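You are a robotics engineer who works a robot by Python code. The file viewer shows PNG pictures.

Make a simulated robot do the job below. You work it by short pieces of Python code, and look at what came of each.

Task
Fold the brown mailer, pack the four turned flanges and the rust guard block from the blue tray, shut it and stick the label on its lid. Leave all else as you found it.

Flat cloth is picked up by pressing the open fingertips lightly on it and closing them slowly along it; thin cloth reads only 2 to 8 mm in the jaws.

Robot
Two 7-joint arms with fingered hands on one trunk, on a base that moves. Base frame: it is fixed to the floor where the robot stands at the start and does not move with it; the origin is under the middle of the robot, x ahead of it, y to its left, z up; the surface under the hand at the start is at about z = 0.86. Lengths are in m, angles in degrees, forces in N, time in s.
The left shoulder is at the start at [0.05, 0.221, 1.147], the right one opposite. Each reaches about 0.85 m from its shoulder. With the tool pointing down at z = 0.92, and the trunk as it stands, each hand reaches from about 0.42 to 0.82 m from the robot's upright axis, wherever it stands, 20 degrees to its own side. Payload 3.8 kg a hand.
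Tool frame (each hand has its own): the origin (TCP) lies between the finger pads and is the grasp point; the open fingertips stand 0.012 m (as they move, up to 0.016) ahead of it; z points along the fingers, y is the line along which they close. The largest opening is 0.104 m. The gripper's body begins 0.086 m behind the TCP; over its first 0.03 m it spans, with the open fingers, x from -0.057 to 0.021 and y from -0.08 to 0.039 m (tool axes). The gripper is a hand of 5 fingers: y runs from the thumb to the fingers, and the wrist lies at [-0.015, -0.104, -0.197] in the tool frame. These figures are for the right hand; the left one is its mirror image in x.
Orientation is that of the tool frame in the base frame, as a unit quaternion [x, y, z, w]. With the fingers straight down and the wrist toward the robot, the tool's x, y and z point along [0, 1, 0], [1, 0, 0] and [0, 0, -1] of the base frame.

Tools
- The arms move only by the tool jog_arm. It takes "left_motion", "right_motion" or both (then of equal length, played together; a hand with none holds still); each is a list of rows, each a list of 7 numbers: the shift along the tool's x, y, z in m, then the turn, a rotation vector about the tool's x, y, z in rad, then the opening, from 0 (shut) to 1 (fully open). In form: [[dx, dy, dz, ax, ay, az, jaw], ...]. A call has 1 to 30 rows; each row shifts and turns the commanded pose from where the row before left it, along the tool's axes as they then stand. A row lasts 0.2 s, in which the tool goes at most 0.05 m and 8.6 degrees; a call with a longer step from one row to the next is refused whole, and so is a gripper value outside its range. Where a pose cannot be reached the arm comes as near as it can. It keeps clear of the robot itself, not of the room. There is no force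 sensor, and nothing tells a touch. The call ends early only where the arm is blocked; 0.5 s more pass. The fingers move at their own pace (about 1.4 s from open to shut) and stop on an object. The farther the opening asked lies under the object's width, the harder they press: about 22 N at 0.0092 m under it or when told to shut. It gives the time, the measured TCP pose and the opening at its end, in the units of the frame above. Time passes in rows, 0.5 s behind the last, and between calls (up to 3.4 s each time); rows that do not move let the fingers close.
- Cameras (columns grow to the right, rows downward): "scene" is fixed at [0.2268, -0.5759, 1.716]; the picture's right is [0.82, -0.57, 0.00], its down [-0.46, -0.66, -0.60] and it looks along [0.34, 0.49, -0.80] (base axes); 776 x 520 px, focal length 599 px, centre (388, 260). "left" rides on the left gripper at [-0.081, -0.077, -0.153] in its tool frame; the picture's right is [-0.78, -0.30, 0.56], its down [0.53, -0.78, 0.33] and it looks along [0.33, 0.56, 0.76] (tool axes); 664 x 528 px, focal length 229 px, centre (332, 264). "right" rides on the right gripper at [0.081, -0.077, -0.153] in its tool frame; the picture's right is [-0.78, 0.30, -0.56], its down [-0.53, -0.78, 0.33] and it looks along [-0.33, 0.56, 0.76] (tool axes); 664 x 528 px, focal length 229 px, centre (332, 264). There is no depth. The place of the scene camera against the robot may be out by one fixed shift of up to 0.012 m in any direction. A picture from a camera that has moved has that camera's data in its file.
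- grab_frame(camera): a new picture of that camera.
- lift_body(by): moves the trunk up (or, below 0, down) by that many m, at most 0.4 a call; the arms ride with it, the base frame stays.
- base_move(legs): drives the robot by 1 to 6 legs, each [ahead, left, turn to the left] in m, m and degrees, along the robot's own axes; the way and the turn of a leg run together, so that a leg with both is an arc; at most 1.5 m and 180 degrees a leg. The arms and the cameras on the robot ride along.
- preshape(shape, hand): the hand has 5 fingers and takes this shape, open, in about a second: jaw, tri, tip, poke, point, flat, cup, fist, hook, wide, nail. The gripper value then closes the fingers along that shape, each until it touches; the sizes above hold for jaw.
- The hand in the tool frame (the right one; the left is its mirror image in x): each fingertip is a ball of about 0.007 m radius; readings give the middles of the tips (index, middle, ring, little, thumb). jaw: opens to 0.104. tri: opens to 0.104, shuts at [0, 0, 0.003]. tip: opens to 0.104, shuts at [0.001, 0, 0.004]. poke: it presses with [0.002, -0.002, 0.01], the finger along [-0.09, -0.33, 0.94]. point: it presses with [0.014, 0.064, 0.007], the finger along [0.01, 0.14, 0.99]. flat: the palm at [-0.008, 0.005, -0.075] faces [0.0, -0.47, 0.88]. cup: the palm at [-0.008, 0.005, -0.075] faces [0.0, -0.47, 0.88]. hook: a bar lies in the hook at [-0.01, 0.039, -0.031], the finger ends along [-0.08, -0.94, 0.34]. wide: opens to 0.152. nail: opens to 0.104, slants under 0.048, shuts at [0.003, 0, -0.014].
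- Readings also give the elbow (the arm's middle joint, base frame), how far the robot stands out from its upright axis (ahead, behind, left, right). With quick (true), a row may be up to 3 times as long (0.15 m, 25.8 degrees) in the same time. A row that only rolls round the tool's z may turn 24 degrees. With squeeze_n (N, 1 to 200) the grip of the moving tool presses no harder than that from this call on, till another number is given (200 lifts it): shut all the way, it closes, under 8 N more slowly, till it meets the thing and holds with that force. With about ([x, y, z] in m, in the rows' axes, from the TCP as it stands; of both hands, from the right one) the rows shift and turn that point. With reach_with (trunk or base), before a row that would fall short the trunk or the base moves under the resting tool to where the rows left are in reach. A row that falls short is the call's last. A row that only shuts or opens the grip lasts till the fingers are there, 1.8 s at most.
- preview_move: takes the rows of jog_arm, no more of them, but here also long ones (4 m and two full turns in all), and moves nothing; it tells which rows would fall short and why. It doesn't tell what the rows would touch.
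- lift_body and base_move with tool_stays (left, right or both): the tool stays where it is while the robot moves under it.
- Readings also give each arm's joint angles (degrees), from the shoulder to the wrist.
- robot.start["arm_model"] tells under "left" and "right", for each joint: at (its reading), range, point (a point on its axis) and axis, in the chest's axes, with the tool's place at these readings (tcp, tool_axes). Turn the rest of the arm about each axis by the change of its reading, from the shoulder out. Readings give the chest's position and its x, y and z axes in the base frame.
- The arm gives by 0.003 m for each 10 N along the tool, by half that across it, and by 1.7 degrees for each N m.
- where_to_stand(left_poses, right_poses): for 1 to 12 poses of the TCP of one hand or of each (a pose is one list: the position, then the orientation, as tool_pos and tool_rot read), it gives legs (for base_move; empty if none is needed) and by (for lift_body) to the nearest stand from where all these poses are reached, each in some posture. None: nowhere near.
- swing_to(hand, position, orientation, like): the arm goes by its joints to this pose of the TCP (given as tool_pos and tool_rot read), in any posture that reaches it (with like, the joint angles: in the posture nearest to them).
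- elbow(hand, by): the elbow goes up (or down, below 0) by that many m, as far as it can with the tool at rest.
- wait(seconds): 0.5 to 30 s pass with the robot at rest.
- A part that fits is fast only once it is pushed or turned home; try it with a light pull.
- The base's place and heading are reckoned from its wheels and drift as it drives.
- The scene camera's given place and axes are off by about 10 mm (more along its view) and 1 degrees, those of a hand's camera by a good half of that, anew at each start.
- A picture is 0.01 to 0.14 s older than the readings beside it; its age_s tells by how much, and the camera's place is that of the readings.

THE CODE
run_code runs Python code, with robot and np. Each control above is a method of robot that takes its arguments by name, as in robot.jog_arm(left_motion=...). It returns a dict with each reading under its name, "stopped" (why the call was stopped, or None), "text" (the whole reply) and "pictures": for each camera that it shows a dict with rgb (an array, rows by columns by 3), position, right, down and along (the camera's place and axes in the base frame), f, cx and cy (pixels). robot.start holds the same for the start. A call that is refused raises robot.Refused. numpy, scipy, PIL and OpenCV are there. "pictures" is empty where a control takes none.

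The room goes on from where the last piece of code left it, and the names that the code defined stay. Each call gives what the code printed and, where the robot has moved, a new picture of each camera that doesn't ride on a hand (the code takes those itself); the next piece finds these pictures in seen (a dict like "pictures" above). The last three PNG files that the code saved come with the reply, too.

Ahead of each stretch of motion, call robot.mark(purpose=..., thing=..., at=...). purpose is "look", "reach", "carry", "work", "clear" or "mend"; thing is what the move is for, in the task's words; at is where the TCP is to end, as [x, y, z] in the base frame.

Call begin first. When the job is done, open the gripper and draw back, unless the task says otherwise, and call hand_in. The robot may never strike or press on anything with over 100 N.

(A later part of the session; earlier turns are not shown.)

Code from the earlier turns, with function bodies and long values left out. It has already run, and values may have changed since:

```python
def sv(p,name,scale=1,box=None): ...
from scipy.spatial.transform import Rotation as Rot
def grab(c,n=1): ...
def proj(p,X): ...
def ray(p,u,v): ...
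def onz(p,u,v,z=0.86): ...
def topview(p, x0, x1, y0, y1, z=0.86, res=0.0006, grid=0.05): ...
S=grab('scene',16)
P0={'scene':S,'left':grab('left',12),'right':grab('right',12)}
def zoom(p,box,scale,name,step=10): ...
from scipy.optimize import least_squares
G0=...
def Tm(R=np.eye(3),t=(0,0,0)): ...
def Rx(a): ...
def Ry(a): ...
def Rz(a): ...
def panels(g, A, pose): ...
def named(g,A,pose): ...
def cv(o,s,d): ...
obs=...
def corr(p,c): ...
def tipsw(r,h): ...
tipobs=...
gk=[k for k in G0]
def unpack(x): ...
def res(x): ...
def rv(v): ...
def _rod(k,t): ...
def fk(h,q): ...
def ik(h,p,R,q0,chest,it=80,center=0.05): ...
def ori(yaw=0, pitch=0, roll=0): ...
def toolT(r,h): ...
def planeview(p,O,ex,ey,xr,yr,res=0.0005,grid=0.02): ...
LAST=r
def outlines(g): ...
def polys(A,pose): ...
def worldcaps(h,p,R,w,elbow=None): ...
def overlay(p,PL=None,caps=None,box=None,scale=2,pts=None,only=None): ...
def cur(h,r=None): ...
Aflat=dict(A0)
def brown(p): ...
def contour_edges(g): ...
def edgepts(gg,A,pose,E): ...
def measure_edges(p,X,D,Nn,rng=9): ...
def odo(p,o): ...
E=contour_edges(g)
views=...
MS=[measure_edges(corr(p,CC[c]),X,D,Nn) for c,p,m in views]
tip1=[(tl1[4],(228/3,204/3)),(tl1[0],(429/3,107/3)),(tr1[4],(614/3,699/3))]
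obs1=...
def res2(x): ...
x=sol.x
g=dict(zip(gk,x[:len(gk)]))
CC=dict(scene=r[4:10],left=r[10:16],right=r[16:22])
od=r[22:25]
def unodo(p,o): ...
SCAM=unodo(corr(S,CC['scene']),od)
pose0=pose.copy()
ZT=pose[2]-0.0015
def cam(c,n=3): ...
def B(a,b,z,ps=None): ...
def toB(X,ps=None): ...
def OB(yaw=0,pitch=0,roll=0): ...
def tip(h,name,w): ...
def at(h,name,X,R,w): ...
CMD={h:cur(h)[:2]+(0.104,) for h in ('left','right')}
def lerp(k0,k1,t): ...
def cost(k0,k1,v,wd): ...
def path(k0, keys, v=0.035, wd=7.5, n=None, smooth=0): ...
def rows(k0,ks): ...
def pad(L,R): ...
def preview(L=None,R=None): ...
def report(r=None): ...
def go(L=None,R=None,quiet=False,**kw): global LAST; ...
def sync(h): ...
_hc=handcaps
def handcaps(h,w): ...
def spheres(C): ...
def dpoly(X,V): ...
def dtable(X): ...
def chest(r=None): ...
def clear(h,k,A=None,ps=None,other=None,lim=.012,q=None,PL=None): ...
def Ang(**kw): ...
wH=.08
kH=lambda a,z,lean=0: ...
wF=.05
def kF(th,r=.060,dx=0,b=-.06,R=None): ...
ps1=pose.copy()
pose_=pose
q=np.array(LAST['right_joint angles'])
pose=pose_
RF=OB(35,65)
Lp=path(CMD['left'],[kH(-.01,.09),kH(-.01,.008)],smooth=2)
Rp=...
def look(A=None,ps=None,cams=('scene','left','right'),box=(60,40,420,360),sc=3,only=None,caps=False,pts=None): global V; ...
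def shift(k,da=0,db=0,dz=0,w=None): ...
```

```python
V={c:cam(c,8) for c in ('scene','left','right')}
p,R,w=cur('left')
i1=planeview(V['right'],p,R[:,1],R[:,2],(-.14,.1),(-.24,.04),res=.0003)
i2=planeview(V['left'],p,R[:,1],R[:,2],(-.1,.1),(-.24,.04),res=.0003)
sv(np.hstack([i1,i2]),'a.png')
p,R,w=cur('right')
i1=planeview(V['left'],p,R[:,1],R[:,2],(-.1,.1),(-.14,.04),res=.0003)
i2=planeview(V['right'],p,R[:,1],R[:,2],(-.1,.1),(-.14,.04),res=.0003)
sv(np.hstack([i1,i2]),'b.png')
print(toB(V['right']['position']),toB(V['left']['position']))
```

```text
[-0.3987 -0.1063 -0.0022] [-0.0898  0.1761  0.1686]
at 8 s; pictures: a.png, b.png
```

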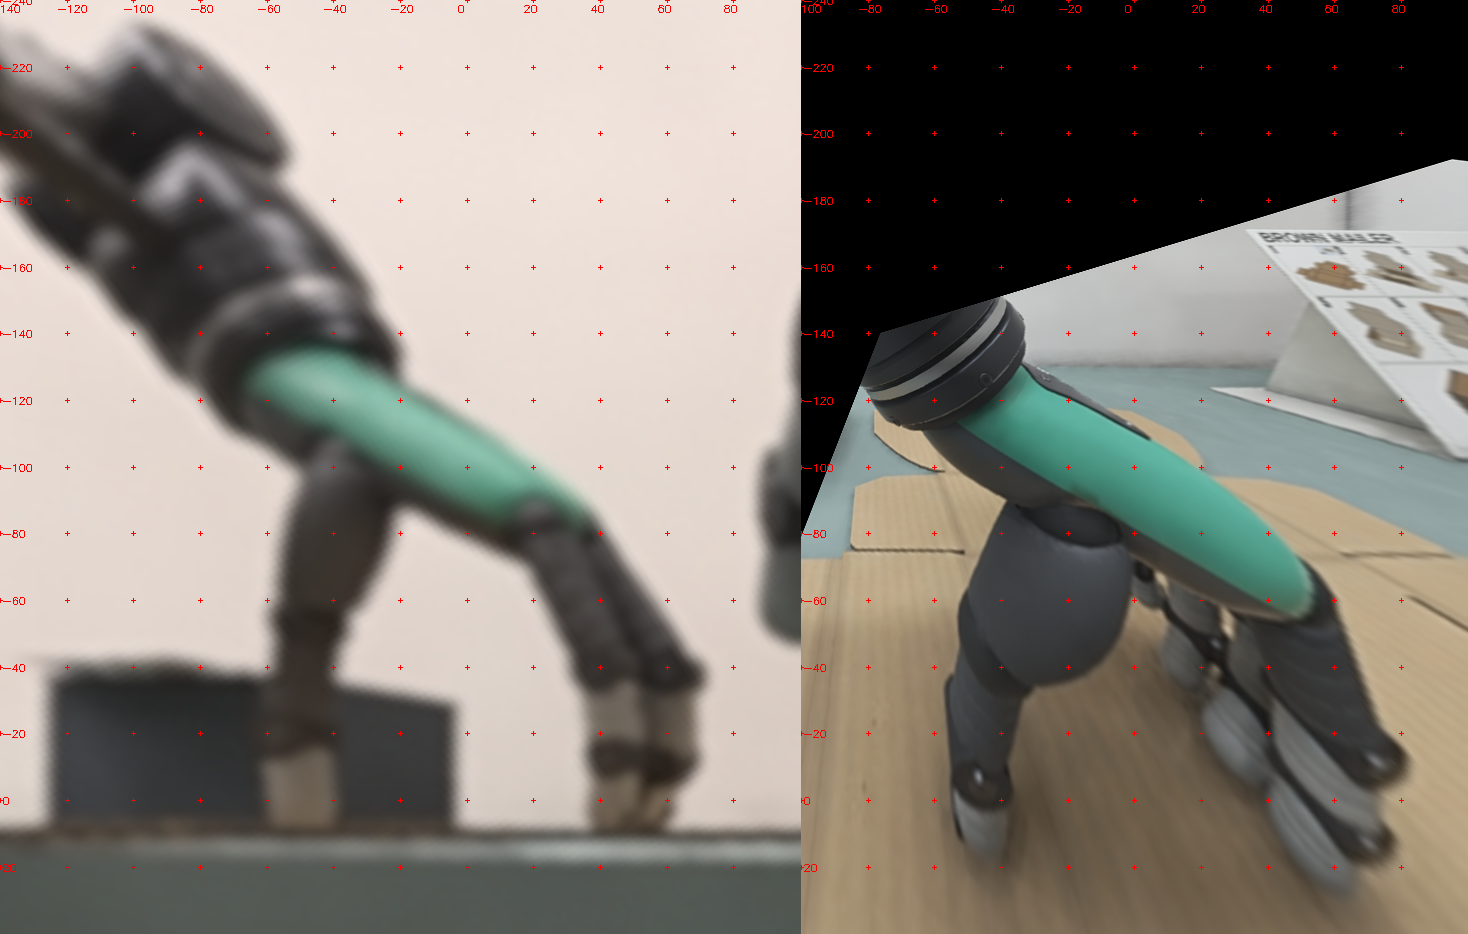

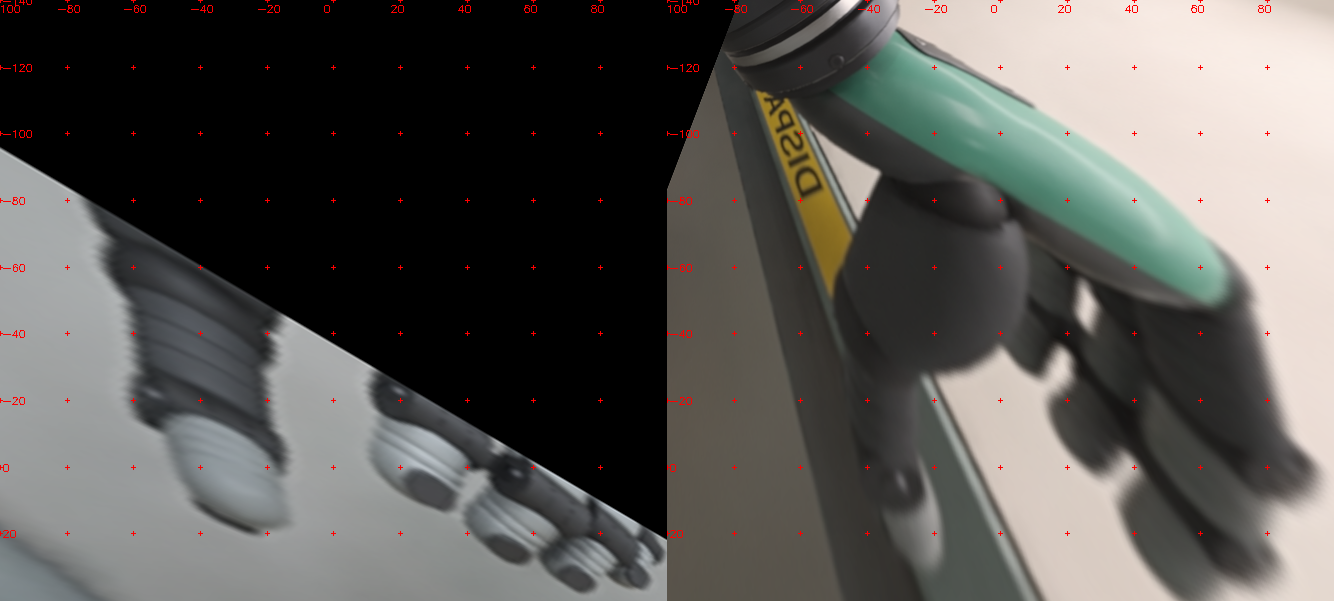

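```python
V3=dict(V)
P3=grab('left',8)
X,D,Nn=edgepts(g,Aflat,pose,E)
ms3=measure_edges(corr(P3,CC['left']),X,D,Nn,rng=20); print(len(ms3))
views.append(('left',P3,1)); MS.append(ms3)
obs3=cv((0,0),1.6,dict(slot3L=(582,500),slot4L=(636,471),slot3R=(485,255),slot4R=(511,231),bFL=(688,461),sFL=(794,652),EFLc=(987,572),EFLc2=(961,477),EBLc=(387,761),wAL=(256,769),wBL=(298,757),fTopL=(858,364)))
def res3(x):
    gg=dict(zip(gk,x[:len(gk)])); r=x[len(gk):]; pose=r[:4]; C=dict(scene=r[4:10],left=r[10:16],right=r[16:22]); od=r[22:25]; bias=r[25:28]; jit=r[28:].reshape(-1,6)
    N=named(gg,Aflat,pose); X,_,_=edgepts(gg,Aflat,pose,E); o=[]; k=0; cams=[]
    for (c,p,m),ms in zip(views,MS):
        cc=C[c].copy()
        if c!='scene': cc+=jit[k]; k+=1
        q=corr(p,cc); q=odo(q,od) if m else q; cams.append(q)
        u=proj(q,X[[j for j,_,_ in ms]]); o+=list((np.sum((u-np.array([a for _,a,_ in ms]))*np.array([n for _,_,n in ms]),1)+bias[['scene','left','right'].index(c)])/0.6)
    for c,q in zip(['scene','left','right'],cams[:3]):
        for kk,uv in obs[c].items(): o+=list((proj(q,N[kk])-uv)/0.6)
        s=1 if c=='scene' else .55
        o+=list(C[c][:3]/(.007*s))+list(C[c][3:]/(.6*s))
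    for c,q in zip(['left','right'],cams[4:6]):
        for kk,uv in obs1[c].items(): o+=list((proj(q,N[kk])-uv)/0.6)
    for kk,uv in obs3.items(): o+=list((proj(cams[6],N[kk])-uv)/1.0)
    for c,Xt,uv in tipobs: o+=list((proj(corr(P0[c],C[c]),Xt)-uv)/(0.8 if c=='scene' else 2))
    for Xt,uv in tip1: o+=list((proj(cams[0],odo(dict(position=Xt,right=Xt,down=Xt,along=Xt),od)['position'])-uv)/.8)
    o+=[(gg[k]-G0[k])/.004 for k in gk]+[(pose[2]-.8638)/.0007]+list(od/[.005,.005,.7])+list(bias/.5)+list((jit/[.0007,.0007,.0007,.12,.12,.12]).ravel())
    return np.array(o)
x0=np.r_[x[:len(gk)+28],np.zeros(30)]
sol=least_squares(res3,x0,x_scale='jac',loss='soft_l1'); x=sol.x; sd=np.sqrt(np.diag(np.linalg.inv(sol.jac.T@sol.jac)))
g=dict(zip(gk,x[:len(gk)])); r=x[len(gk):]; pose=r[:4].copy(); CC=dict(scene=r[4:10],left=r[10:16],right=r[16:22]); od=r[22:25]
print({k:float(round(v*1000,1)) for k,v in g.items()}); print(pose,sd[len(gk):len(gk)+4]); print(CC); print(od,r[25:28],r[28:].reshape(-1,6),np.sqrt(np.mean(sol.fun**2)))
SCAM=unodo(corr(S,CC['scene']),od); SCAM.pop('rgb')
pose=np.r_[unodo(dict(position=pose[:3],right=pose[:3],down=pose[:3],along=pose[:3]),od)['position'],pose[3]-od[2]]
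pose0=pose.copy(); ZT=pose[2]-0.0015; print(pose)
look(Aflat,cams=('left',),pts=tipsw(LAST,'left').tolist()+tipsw(LAST,'right').tolist())
```

```text
65
{'D2': 80.7, 'W2': 123.2, 'Hf': 73.3, 'Hb': 74.2, 'We': 119.7, 'Le': 75.2, 'e0': 2.0, 'e1': 5.7, 'ec': 55.0, 'el': 49.8, 'et': 68.3, 'etr': 70.9, 'Hs': 75.1, 'Ds': 79.9, 'Wr': 9.6, 'Hi': 70.0, 'Di': 73.3, 'Ll': 153.6, 'Wl': 112.6, 'Lw': 65.4, 'w1': 123.9, 'w2': 67.1, 'w0': 147.0, 'Lt': 68.5, 'Wt': 101.3, 'sb': 116.9, 's0': 26.2, 's1': 57.7}
[ 0.4008  0.2149  0.8632 17.554 ] [0.0008 0.0009 0.0007 0.1473]
{'scene': array([ 0.0073,  0.0049, -0.0039,  0.089 , -0.3654, -0.1035]), 'left': array([-0.001 ,  0.0018, -0.007 , -0.2689,  0.1229, -0.5433]), 'right': array([ 0.003 ,  0.0069, -0.0025,  0.1856,  0.0951, -0.3631])}
[ 0.0017 -0.0003  0.3137] [0.2046 0.2816 0.2599] [[-0.     -0.0001 -0.0002  0.0002  0.0687  0.004 ]
 [-0.0004 -0.0002  0.0002  0.0113 -0.0118  0.0077]
 [ 0.0003 -0.0002  0.0009  0.0186 -0.0255 -0.0235]
 [ 0.0003  0.0007 -0.0004 -0.0084  0.014  -0.0398]
 [-0.0003  0.0002 -0.001  -0.0369 -0.0304 -0.0242]] 1.4724612995661952
[ 0.4     0.2122  0.8632 17.2403]
at 8 s; pictures: left.png
```

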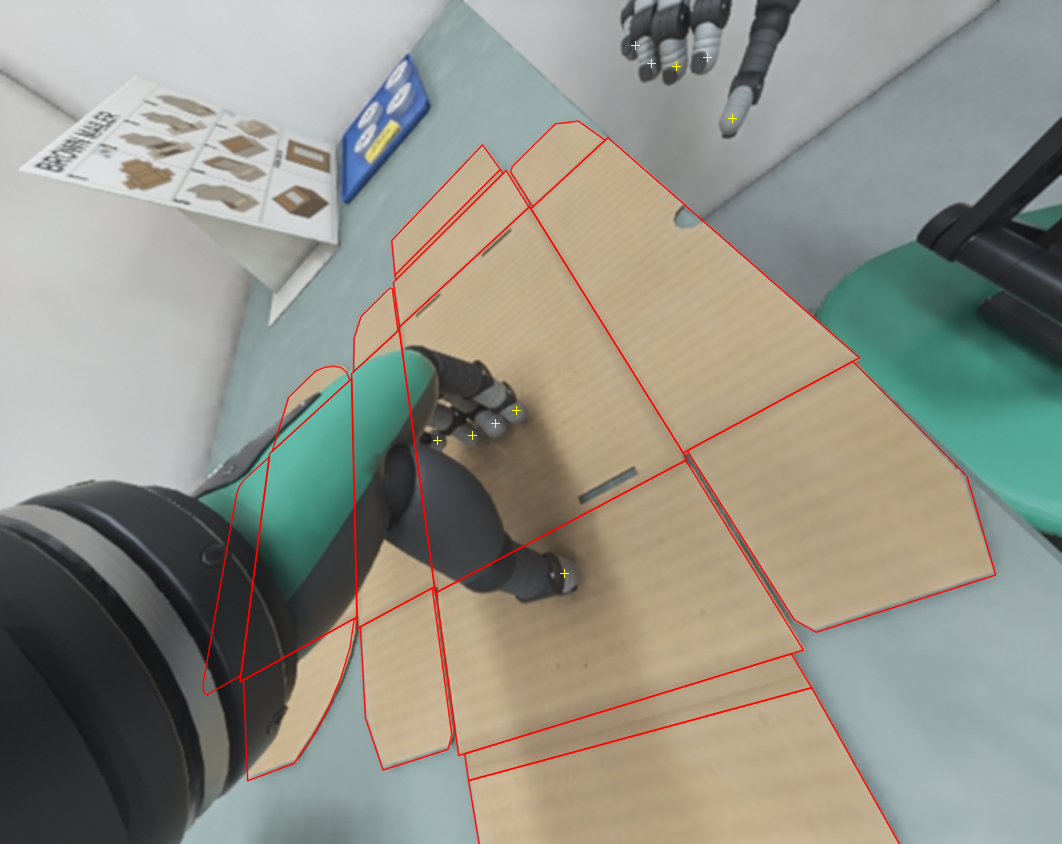

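```python
pose[2]=0.8625; pose0=pose.copy(); ZT=pose[2]-.0015
def go(L=None,R=None,quiet=False,**kw):
    global LAST
    L,R,n=pad(L,R); m=int(np.ceil(n/30)); sz=int(np.ceil(n/m))
    for i in range(0,n,sz):
        a=dict(kw)
        if L: a['left_motion']=rows(CMD['left'],L[i:i+sz])
        if R: a['right_motion']=rows(CMD['right'],R[i:i+sz])
        LAST=robot.jog_arm(**a)
        if L: CMD['left']=L[i:i+sz][-1]
        if R: CMD['right']=R[i:i+sz][-1]
        extra=[l for l in LAST['text'].split('\n') if 'joints allow' not in l and not any(l.startswith(s) for s in ('t:','left_','right_','trunk travel','robot x','stands out','chest '))]
        if extra: print('NOTE',extra)
        if LAST['stopped']: break
    if not quiet: report()
    return LAST
k=shift(CMD['left'],dz=.003)
Lp=[shift(k,da=-.004)]+path(shift(k,da=-.004),[shift(k,da=-.05)],v=.012)
robot.mark(purpose='work',thing='brown mailer',at=Lp[-1][0].tolist())
go(Lp)
pose[:3]=B(-.05,0,0)
look(Aflat,cams=('scene','left'))
```

```text
left tcp [-58.4  97.8  13. ] err [-1.3 -0.8  3.4] rot [ 0.1 -0.1 -0. ] w 0.0807 q [ 39  16 -25  73  62 -88 -68]
right tcp [-210.6  -69.2    5.8] err [-0.2  0.1  0.2] rot [-0.1  0.  -0.2] w 0.0503 q [-18  38 -34 105  24  36  -6]
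t 9.7 stopped None chest z 1.2508
at 10 s; pictures: scene, scene.png, left.png
```

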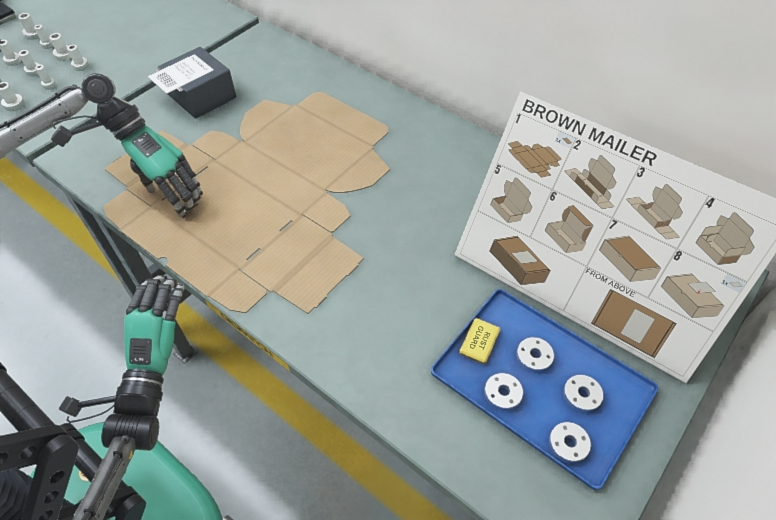

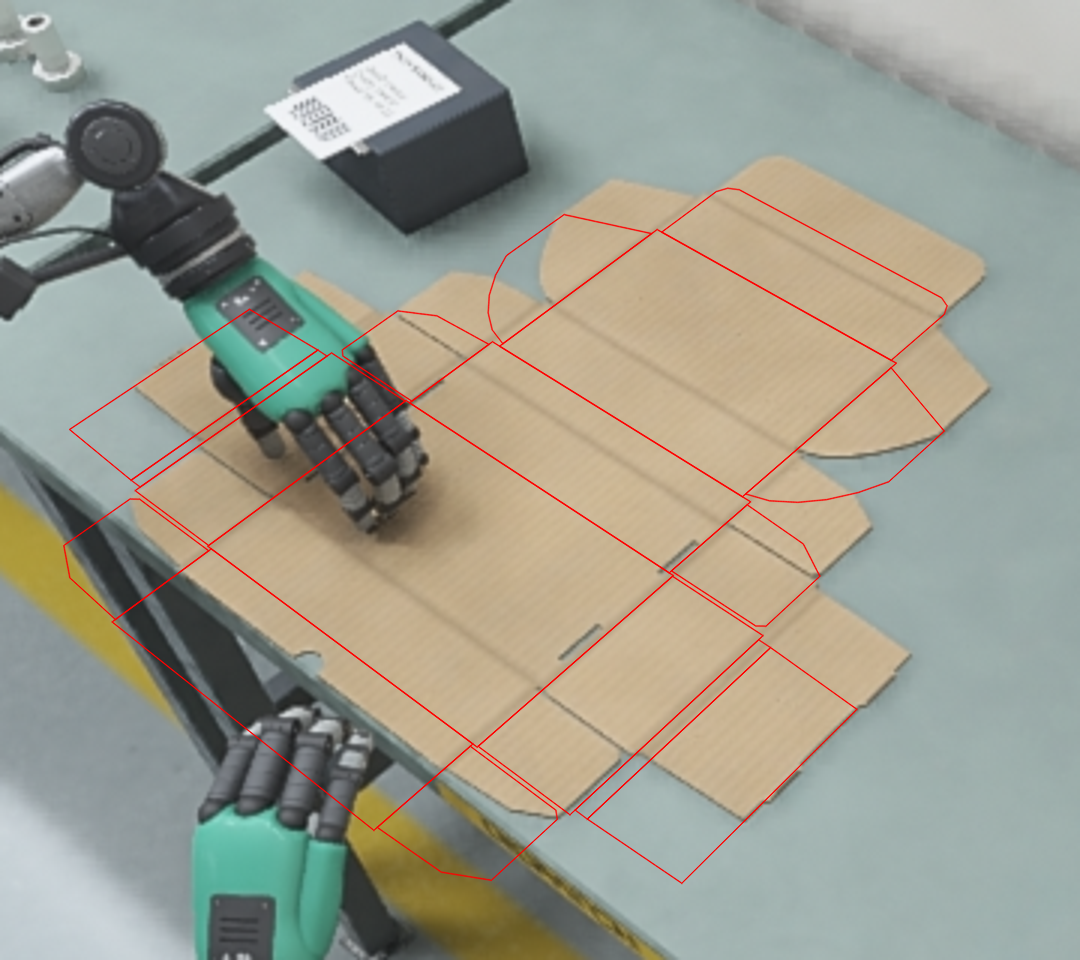

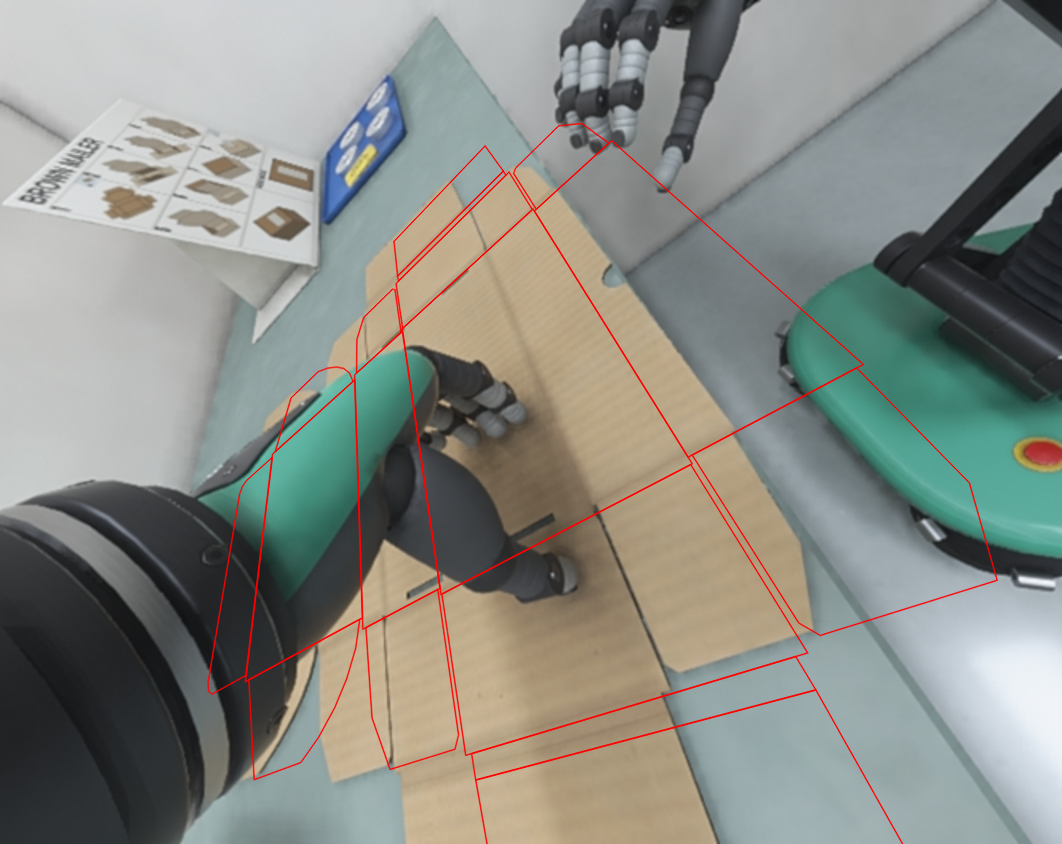

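```python
pose=pose0.copy()
k=(B(-.01,.095,.02),OB(-90),.104)
robot.mark(purpose='mend',thing='brown mailer',at=B(-.01,.095,-.008).tolist())
go(path(CMD['left'],[shift(CMD['left'],dz=.012,da=.008),k],v=.025))
LAST=robot.preshape(shape='wide',hand='left')
print(LAST['left_fingertips'],LAST['left_grip_width']); report()
print(toB(tipsw(LAST,'left'))*1000)
V={c:cam(c,6) for c in ('left','right')}
p,R,w=cur('left')
i1=planeview(V['right'],p,R[:,1],R[:,2],(-.12,.12),(-.16,.04),res=.0003)
i2=planeview(V['left'],p,R[:,1],R[:,2],(-.12,.12),(-.16,.04),res=.0003)
sv(np.hstack([i1,i2]),'a.png')
```

```text
left tcp [-9.2 94.4 23.5] err [ 0.8 -0.6  3.5] rot [0.  0.2 0.1] w 0.0974 q [ 50  12 -26  55  62 -87 -74]
right tcp [-210.3  -69.3    5.6] err [ 0.1 -0.   0. ] rot [-0.   0.1 -0.1] w 0.0503 q [-18  38 -34 105  24  36  -6]
t 10.8 stopped None chest z 1.25
[[-0.0067, 0.0822, -0.0124], [0.0107, 0.0822, -0.0121], [0.0271, 0.0813, -0.0147], [0.0455, 0.0761, -0.0365], [-0.0029, -0.0845, -0.0123]] 0.1264
left tcp [-9.4 94.9 23.5] err [ 0.6 -0.1  3.5] rot [0.1 0.1 0.1] w 0.1264 q [ 50  12 -26  56  62 -87 -74]
right tcp [-210.4  -69.2    5.7] err [0.  0.  0.1] rot [-0.   0.1 -0.1] w 0.0503 q [-18  38 -34 105  24  36  -6]
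t 11.8 stopped None chest z 1.25
[[-15.9092  12.6458  35.7237]
 [  1.4902  12.6886  35.3946]
 [ 17.8923  13.6224  37.9691]
 [ 36.3163  18.8173  59.7501]
 [-12.5126 179.3543  35.9975]]
at 12 s; pictures: scene, a.png
```

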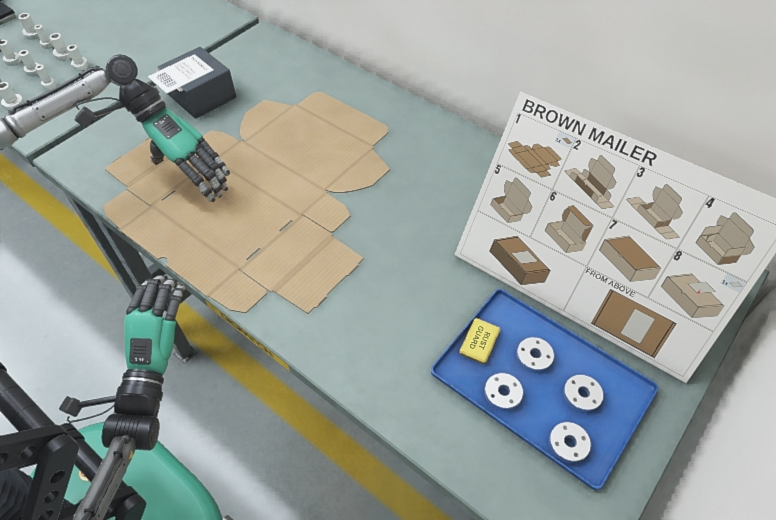

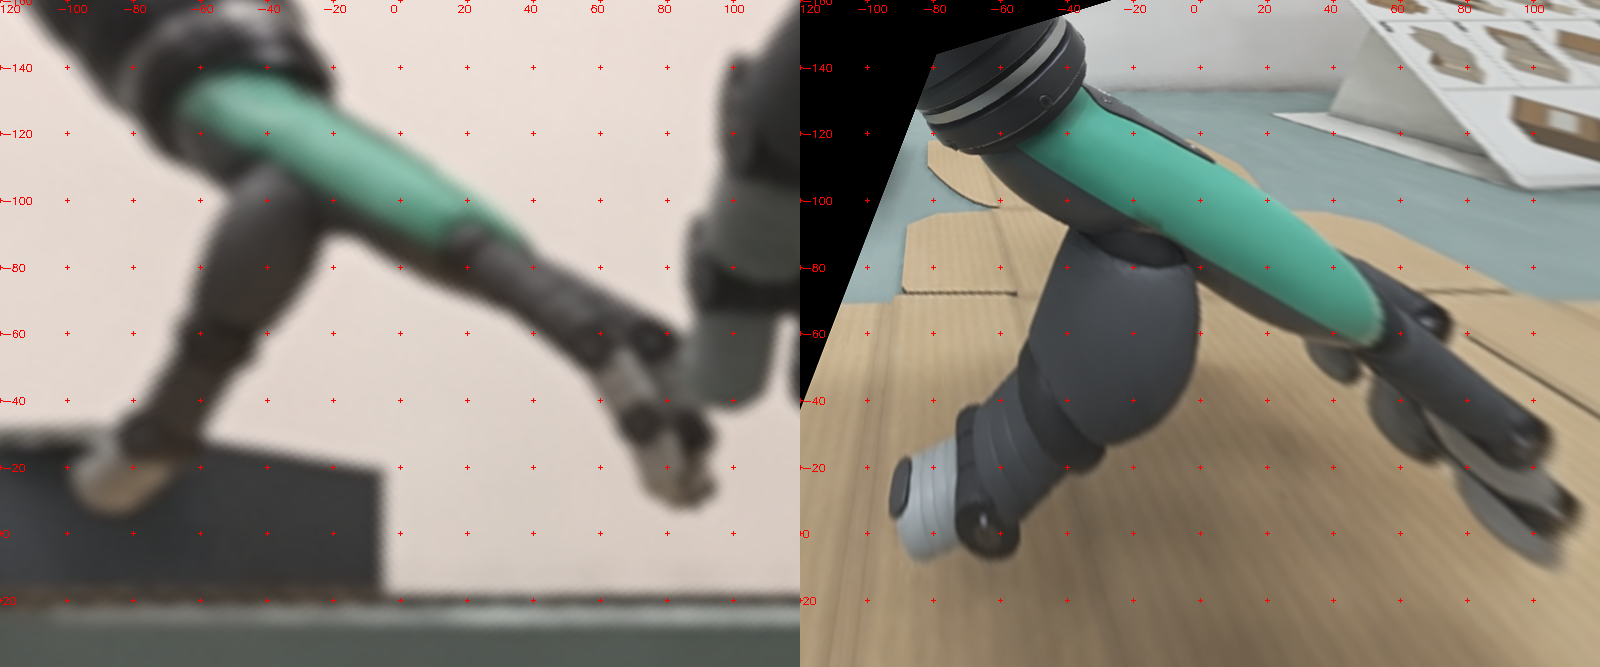

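```python
sync('left')
Lp=[shift(CMD['left'],dz=d) for d in (-.012,-.022,-.028,-.0315)]
robot.mark(purpose='reach',thing='brown mailer',at=Lp[-1][0].tolist())
go(Lp)
print(LAST['left_fingertips']); print(toB(tipsw(LAST,'left'))*1000)
```

```text
left tcp [-10.   94.2  -6.6] err [-0.6 -0.6  1.4] rot [-0.5 -0.  -0.5] w 0.1518 q [ 49  10 -26  50  62 -83 -79]
right tcp [-210.6  -68.9    5.8] err [-0.2  0.3  0.2] rot [-0.  0.  0.] w 0.0503 q [-18  38 -34 105  24  36  -6]
t 13.2 stopped None chest z 1.2516
[[-0.0064, 0.0826, -0.0149], [0.0117, 0.0832, -0.0134], [0.0278, 0.0842, -0.017], [0.0459, 0.0774, -0.0375], [-0.0003, -0.0839, -0.0146]]
[[-16.9124  11.7726   8.7957]
 [  1.1825  11.0588   7.2833]
 [ 17.2797   9.9869  10.8749]
 [ 35.4375  16.8034  31.3182]
 [ -9.849  178.2297   7.502 ]]
at 13 s; pictures: scene
```

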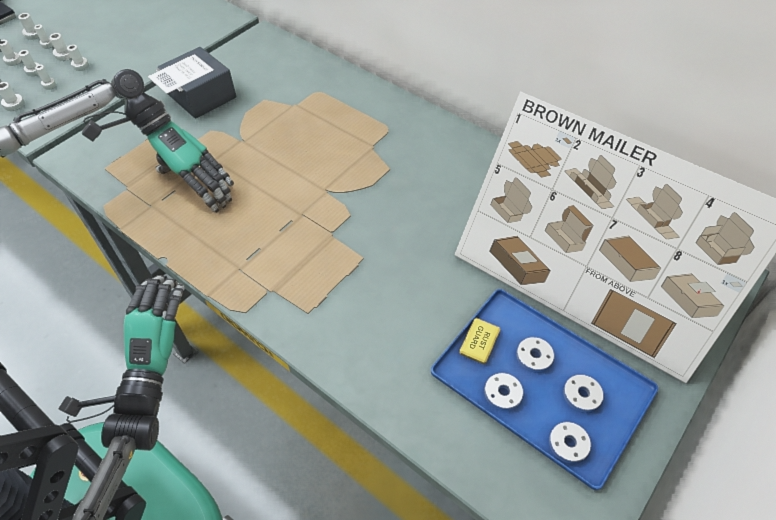

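```python
k=shift(CMD['left'],dz=-.0015)
Lp=[k,shift(k,da=-.006),shift(k,da=-.015)]
robot.mark(purpose='work',thing='brown mailer',at=shift(k,da=-.05)[0].tolist())
go(Lp)
pose[:3]=B(-.015,0,0)
look(Aflat,cams=('scene',))
```

```text
left tcp [-24.9  94.3  -7.6] err [-0.5 -0.5  1.9] rot [-0.4 -0.4 -0.4] w 0.1518 q [ 46  12 -26  57  62 -84 -76]
right tcp [-210.6  -69.2    5.9] err [-0.2  0.1  0.3] rot [-0.  0.  0.] w 0.0503 q [-18  38 -34 105  24  36  -6]
t 14.3 stopped None chest z 1.2516
at 14 s; pictures: scene, scene.png
```

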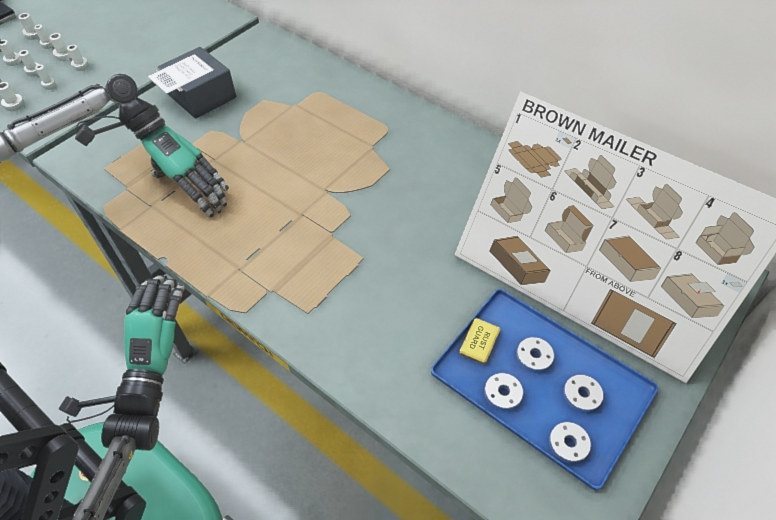

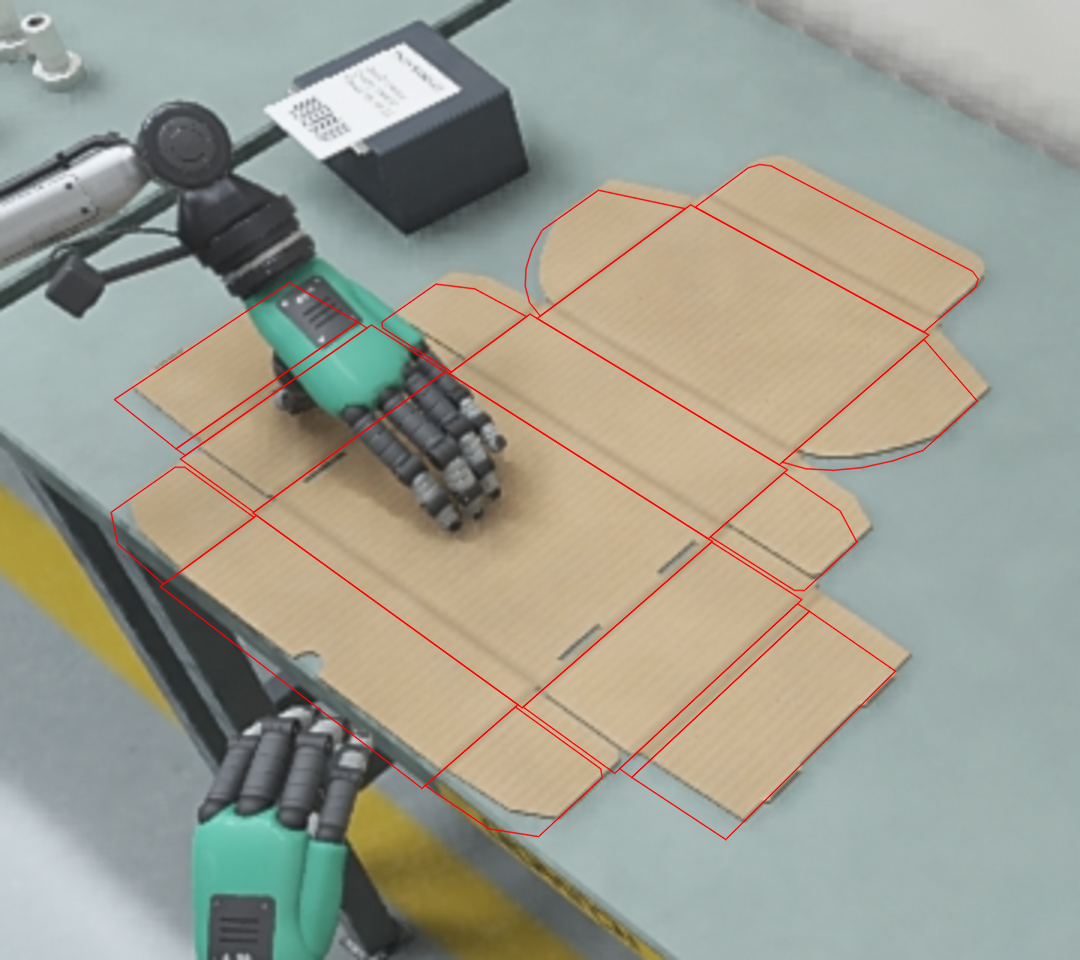

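```python
pose=pose0.copy()
k=shift(CMD['left'],dz=-.005)
Lp=[shift(CMD['left'],dz=-.003),k,shift(k,da=-.005),shift(k,da=-.012)]
go(Lp)
print(LAST['left_fingertips']); print(toB(tipsw(LAST,'left'))*1000)
look(Aflat,cams=('scene',))
```

```text
left tcp [-35.5  93.9  -6.2] err [ 0.9 -1.   8.3] rot [-0.9 -0.4 -0.4] w 0.1518 q [ 43  13 -25  62  62 -85 -74]
right tcp [-210.8  -69.3    5.9] err [-0.4 -0.1  0.3] rot [ 0.1 -0.1  0. ] w 0.0503 q [-18  38 -34 105  24  36  -6]
t 15.5 stopped None chest z 1.2516
[[-0.0064, 0.0826, -0.0149], [0.0108, 0.083, -0.0142], [0.0278, 0.0842, -0.017], [0.0459, 0.0774, -0.0375], [0.0016, -0.0839, -0.0143]]
[[-42.3109  11.4982   9.7372]
 [-25.1086  11.0242   9.148 ]
 [ -8.1307   9.7968  12.0677]
 [  9.8703  16.7959  32.5879]
 [-33.666  177.9448   7.0134]]
at 15 s; pictures: scene, scene.png
```

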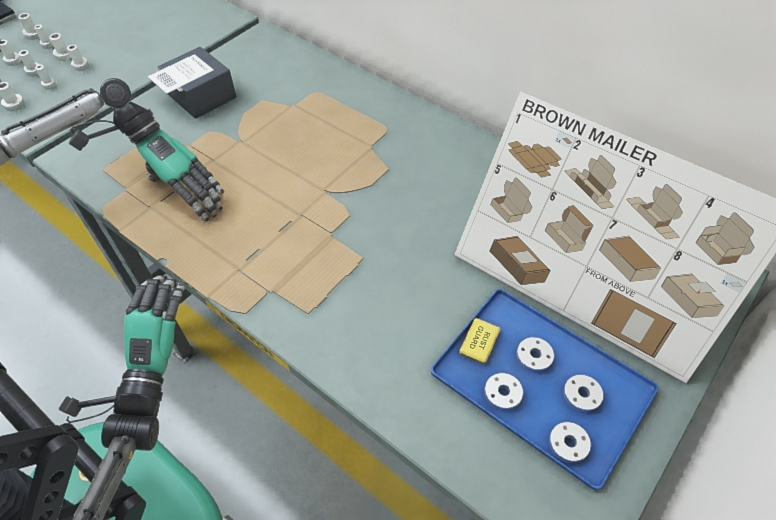

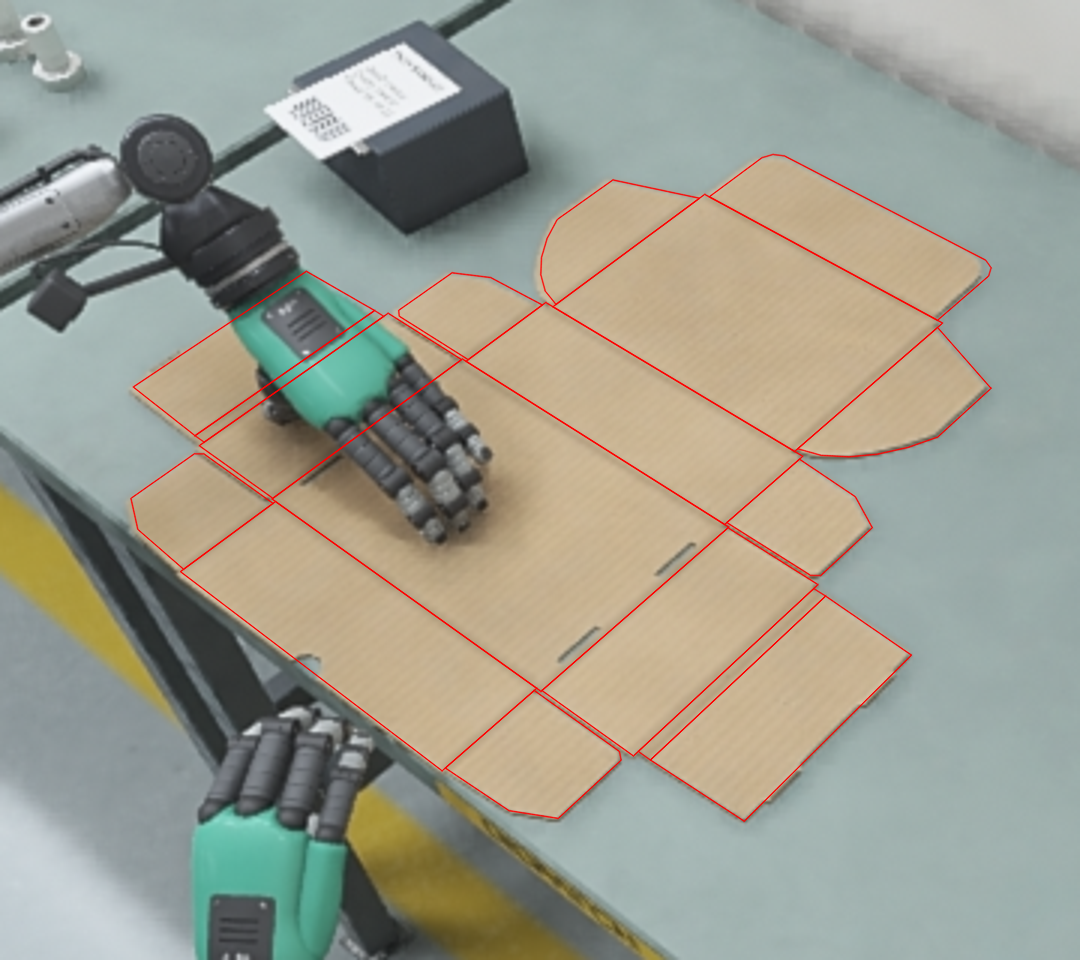

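```python
def fitpose(cams,A,ps0,E_=None,it=2,rng=9,verbose=True):
    ps=np.array(ps0,float); E_=E_ or E
    for _ in range(it):
        X,D,Nn=edgepts(g,A,ps,E_); ms=[measure_edges(c,X,D,Nn,rng) for c in cams]
        def f(x):
            X,_,_=edgepts(g,A,[x[0],x[1],ps[2],x[2]],E_); o=[]
            for c,m in zip(cams,ms):
                if m: o+=list(np.sum((proj(c,X[[j for j,_,_ in m]])-np.array([a for _,a,_ in m]))*np.array([n for _,_,n in m]),1)+.25)
            return np.array(o)
        s=least_squares(f,[ps[0],ps[1],ps[3]],x_scale=[.001,.001,.3],loss='soft_l1',f_scale=.5); ps=np.array([s.x[0],s.x[1],ps[2],s.x[2]])
    if verbose: print('fit',[len(m) for m in ms],'rms',np.sqrt(np.mean(s.fun**2)).round(2),'rel start',(toB(ps[:3],pose0)*1000).round(1),round(ps[3]-pose0[3],2))
    return ps
V={c:cam(c,8) for c in ('scene','left','right')}
pose=fitpose([V['scene']],Aflat,pose); fitpose([V['left']],Aflat,pose)
def bview(p,ar,br,z=0,res=.0004,grid=.02):
    # seen from above: up = ahead, labels are -b and -a in mm
    return planeview(p,B(0,0,z),-Rz(pose[3])[:,1],-Rz(pose[3])[:,0],(-br[1],-br[0]),(-ar[1],-ar[0]),res,grid)
sv(np.vstack([bview(V['left'],(-.19,-.11),(-.3,.3)),bview(V['scene'],(-.19,-.11),(-.3,.3))]),'a.png')
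zoom(V['right'],(150,200,500,450),4,'b.png')
```

```text
fit [97] rms 0.13 rel start [-2.2  0.3  0. ] 0.42
fit [71] rms 0.57 rel start [-1.7 -2.   0. ] 0.35
at 15 s; pictures: a.png, b.png
```

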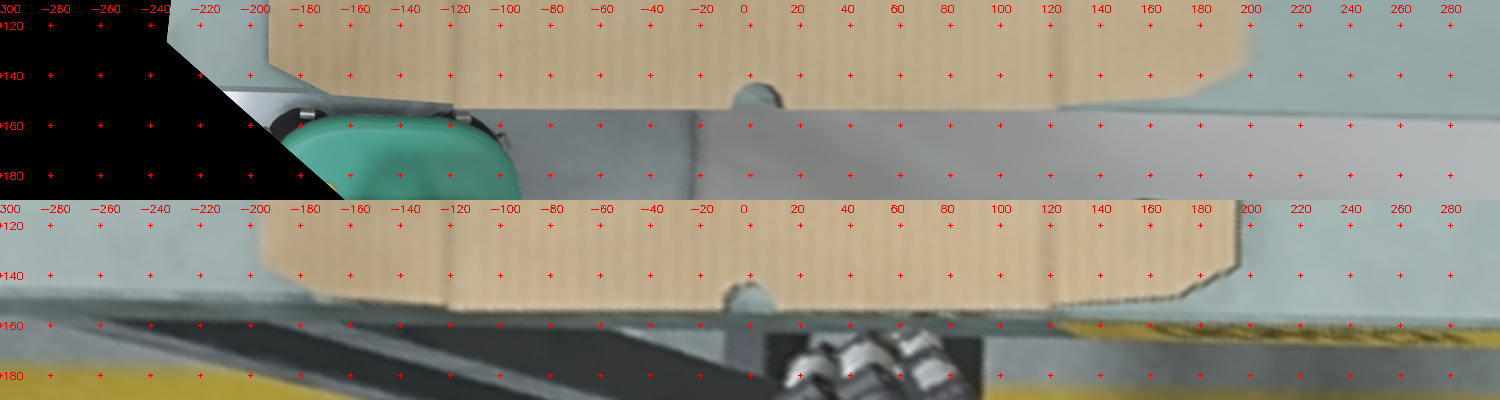

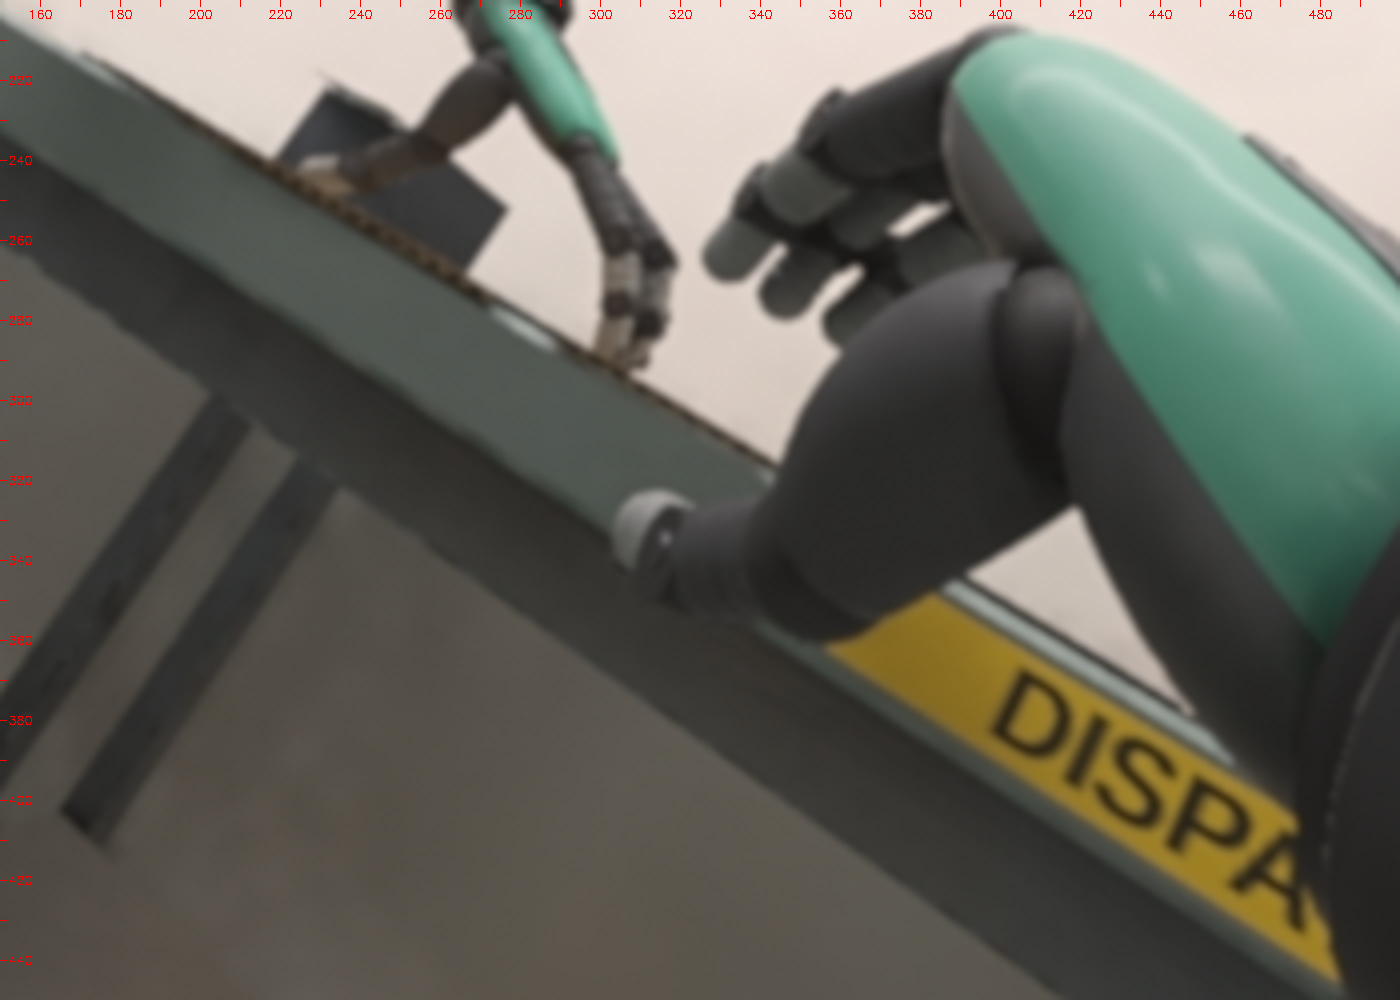

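```python
WMAX={'left':.152,'right':.104}
_rows=rows
# the opening is tracked as a share of the shape's full opening times 0.104
k=(B(.035,.095,-.0105),OB(-90,-1),.104)
Lp=path(CMD['left'],[shift(CMD['left'],dz=.02),shift(k,dz=.016),shift(k,dz=.006)],v=.025,smooth=1)
RF=OB(25,65)
def kT(a,b,z,R=None,w=None): return at('right','thumb',B(a,b,z),RF if R is None else R,wF if w is None else w)
Rp=path(CMD['right'],[kT(-.19,.04,-.018),kT(-.168,.07,-.017)],v=.025,smooth=1)
n=max(len(Lp),len(Rp)); Lp,Rp,n=pad(Lp,Rp)
Lp+=[k,k]; Rp+=[kT(-.161,.07,-.017),kT(-.1575,.07,-.017)]
preview(Lp,Rp)
robot.mark(purpose='reach',thing='front wall of the mailer',at=Rp[-1][0].tolist())
go(Lp,Rp)
print(toB(tipsw(LAST,'left'))*1000); print(toB(tipsw(LAST,'right'))*1000)
look(Aflat,cams=('left','right'))
```

```text
preview(9 rows): left hand would fall short: row 8 (row 8: the arm is stretched; short by 0.006 m and 0.0 degrees; the last pose is in reach with the trunk moved by -0.1 m; with reach_with the robot looks for a place from which the rows are in reach)
NOTE ['left hand out of reach, approached as far as the arm can: row 8 (row 8: the arm is stretched; short by 0.005 m and 0.0 degrees)']
left tcp [34.9 94.8 -4. ] err [-0.1 -0.2  6.5] rot [-0.5 -0.2 -0.3] w 0.1512 q [ 69   1 -28  12  64 -76 -94]
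right tcp [-152.9   73.4   15.3] err [-6.  -1.5  2.5] rot [ 0.1 -0.2  0.3] w 0.0503 q [-12   6 -36  93  20  26 -24]
t 18.3 stopped None chest z 1.2527
[[ 28.0184  12.0557  10.0849]
 [ 45.8241  11.1954   7.3395]
 [ 62.2026  10.2683  12.2888]
 [ 80.2628  16.7832  32.9161]
 [ 34.8265 178.2186  11.4994]]
[[-140.0902   87.0911   42.178 ]
 [-132.4094   71.4761   42.5064]
 [-128.5279   54.5058   45.3525]
 [-131.7154   37.6193   51.1365]
 [-162.94     68.1664  -15.9164]]
at 18 s; pictures: scene, left.png, right.png
```

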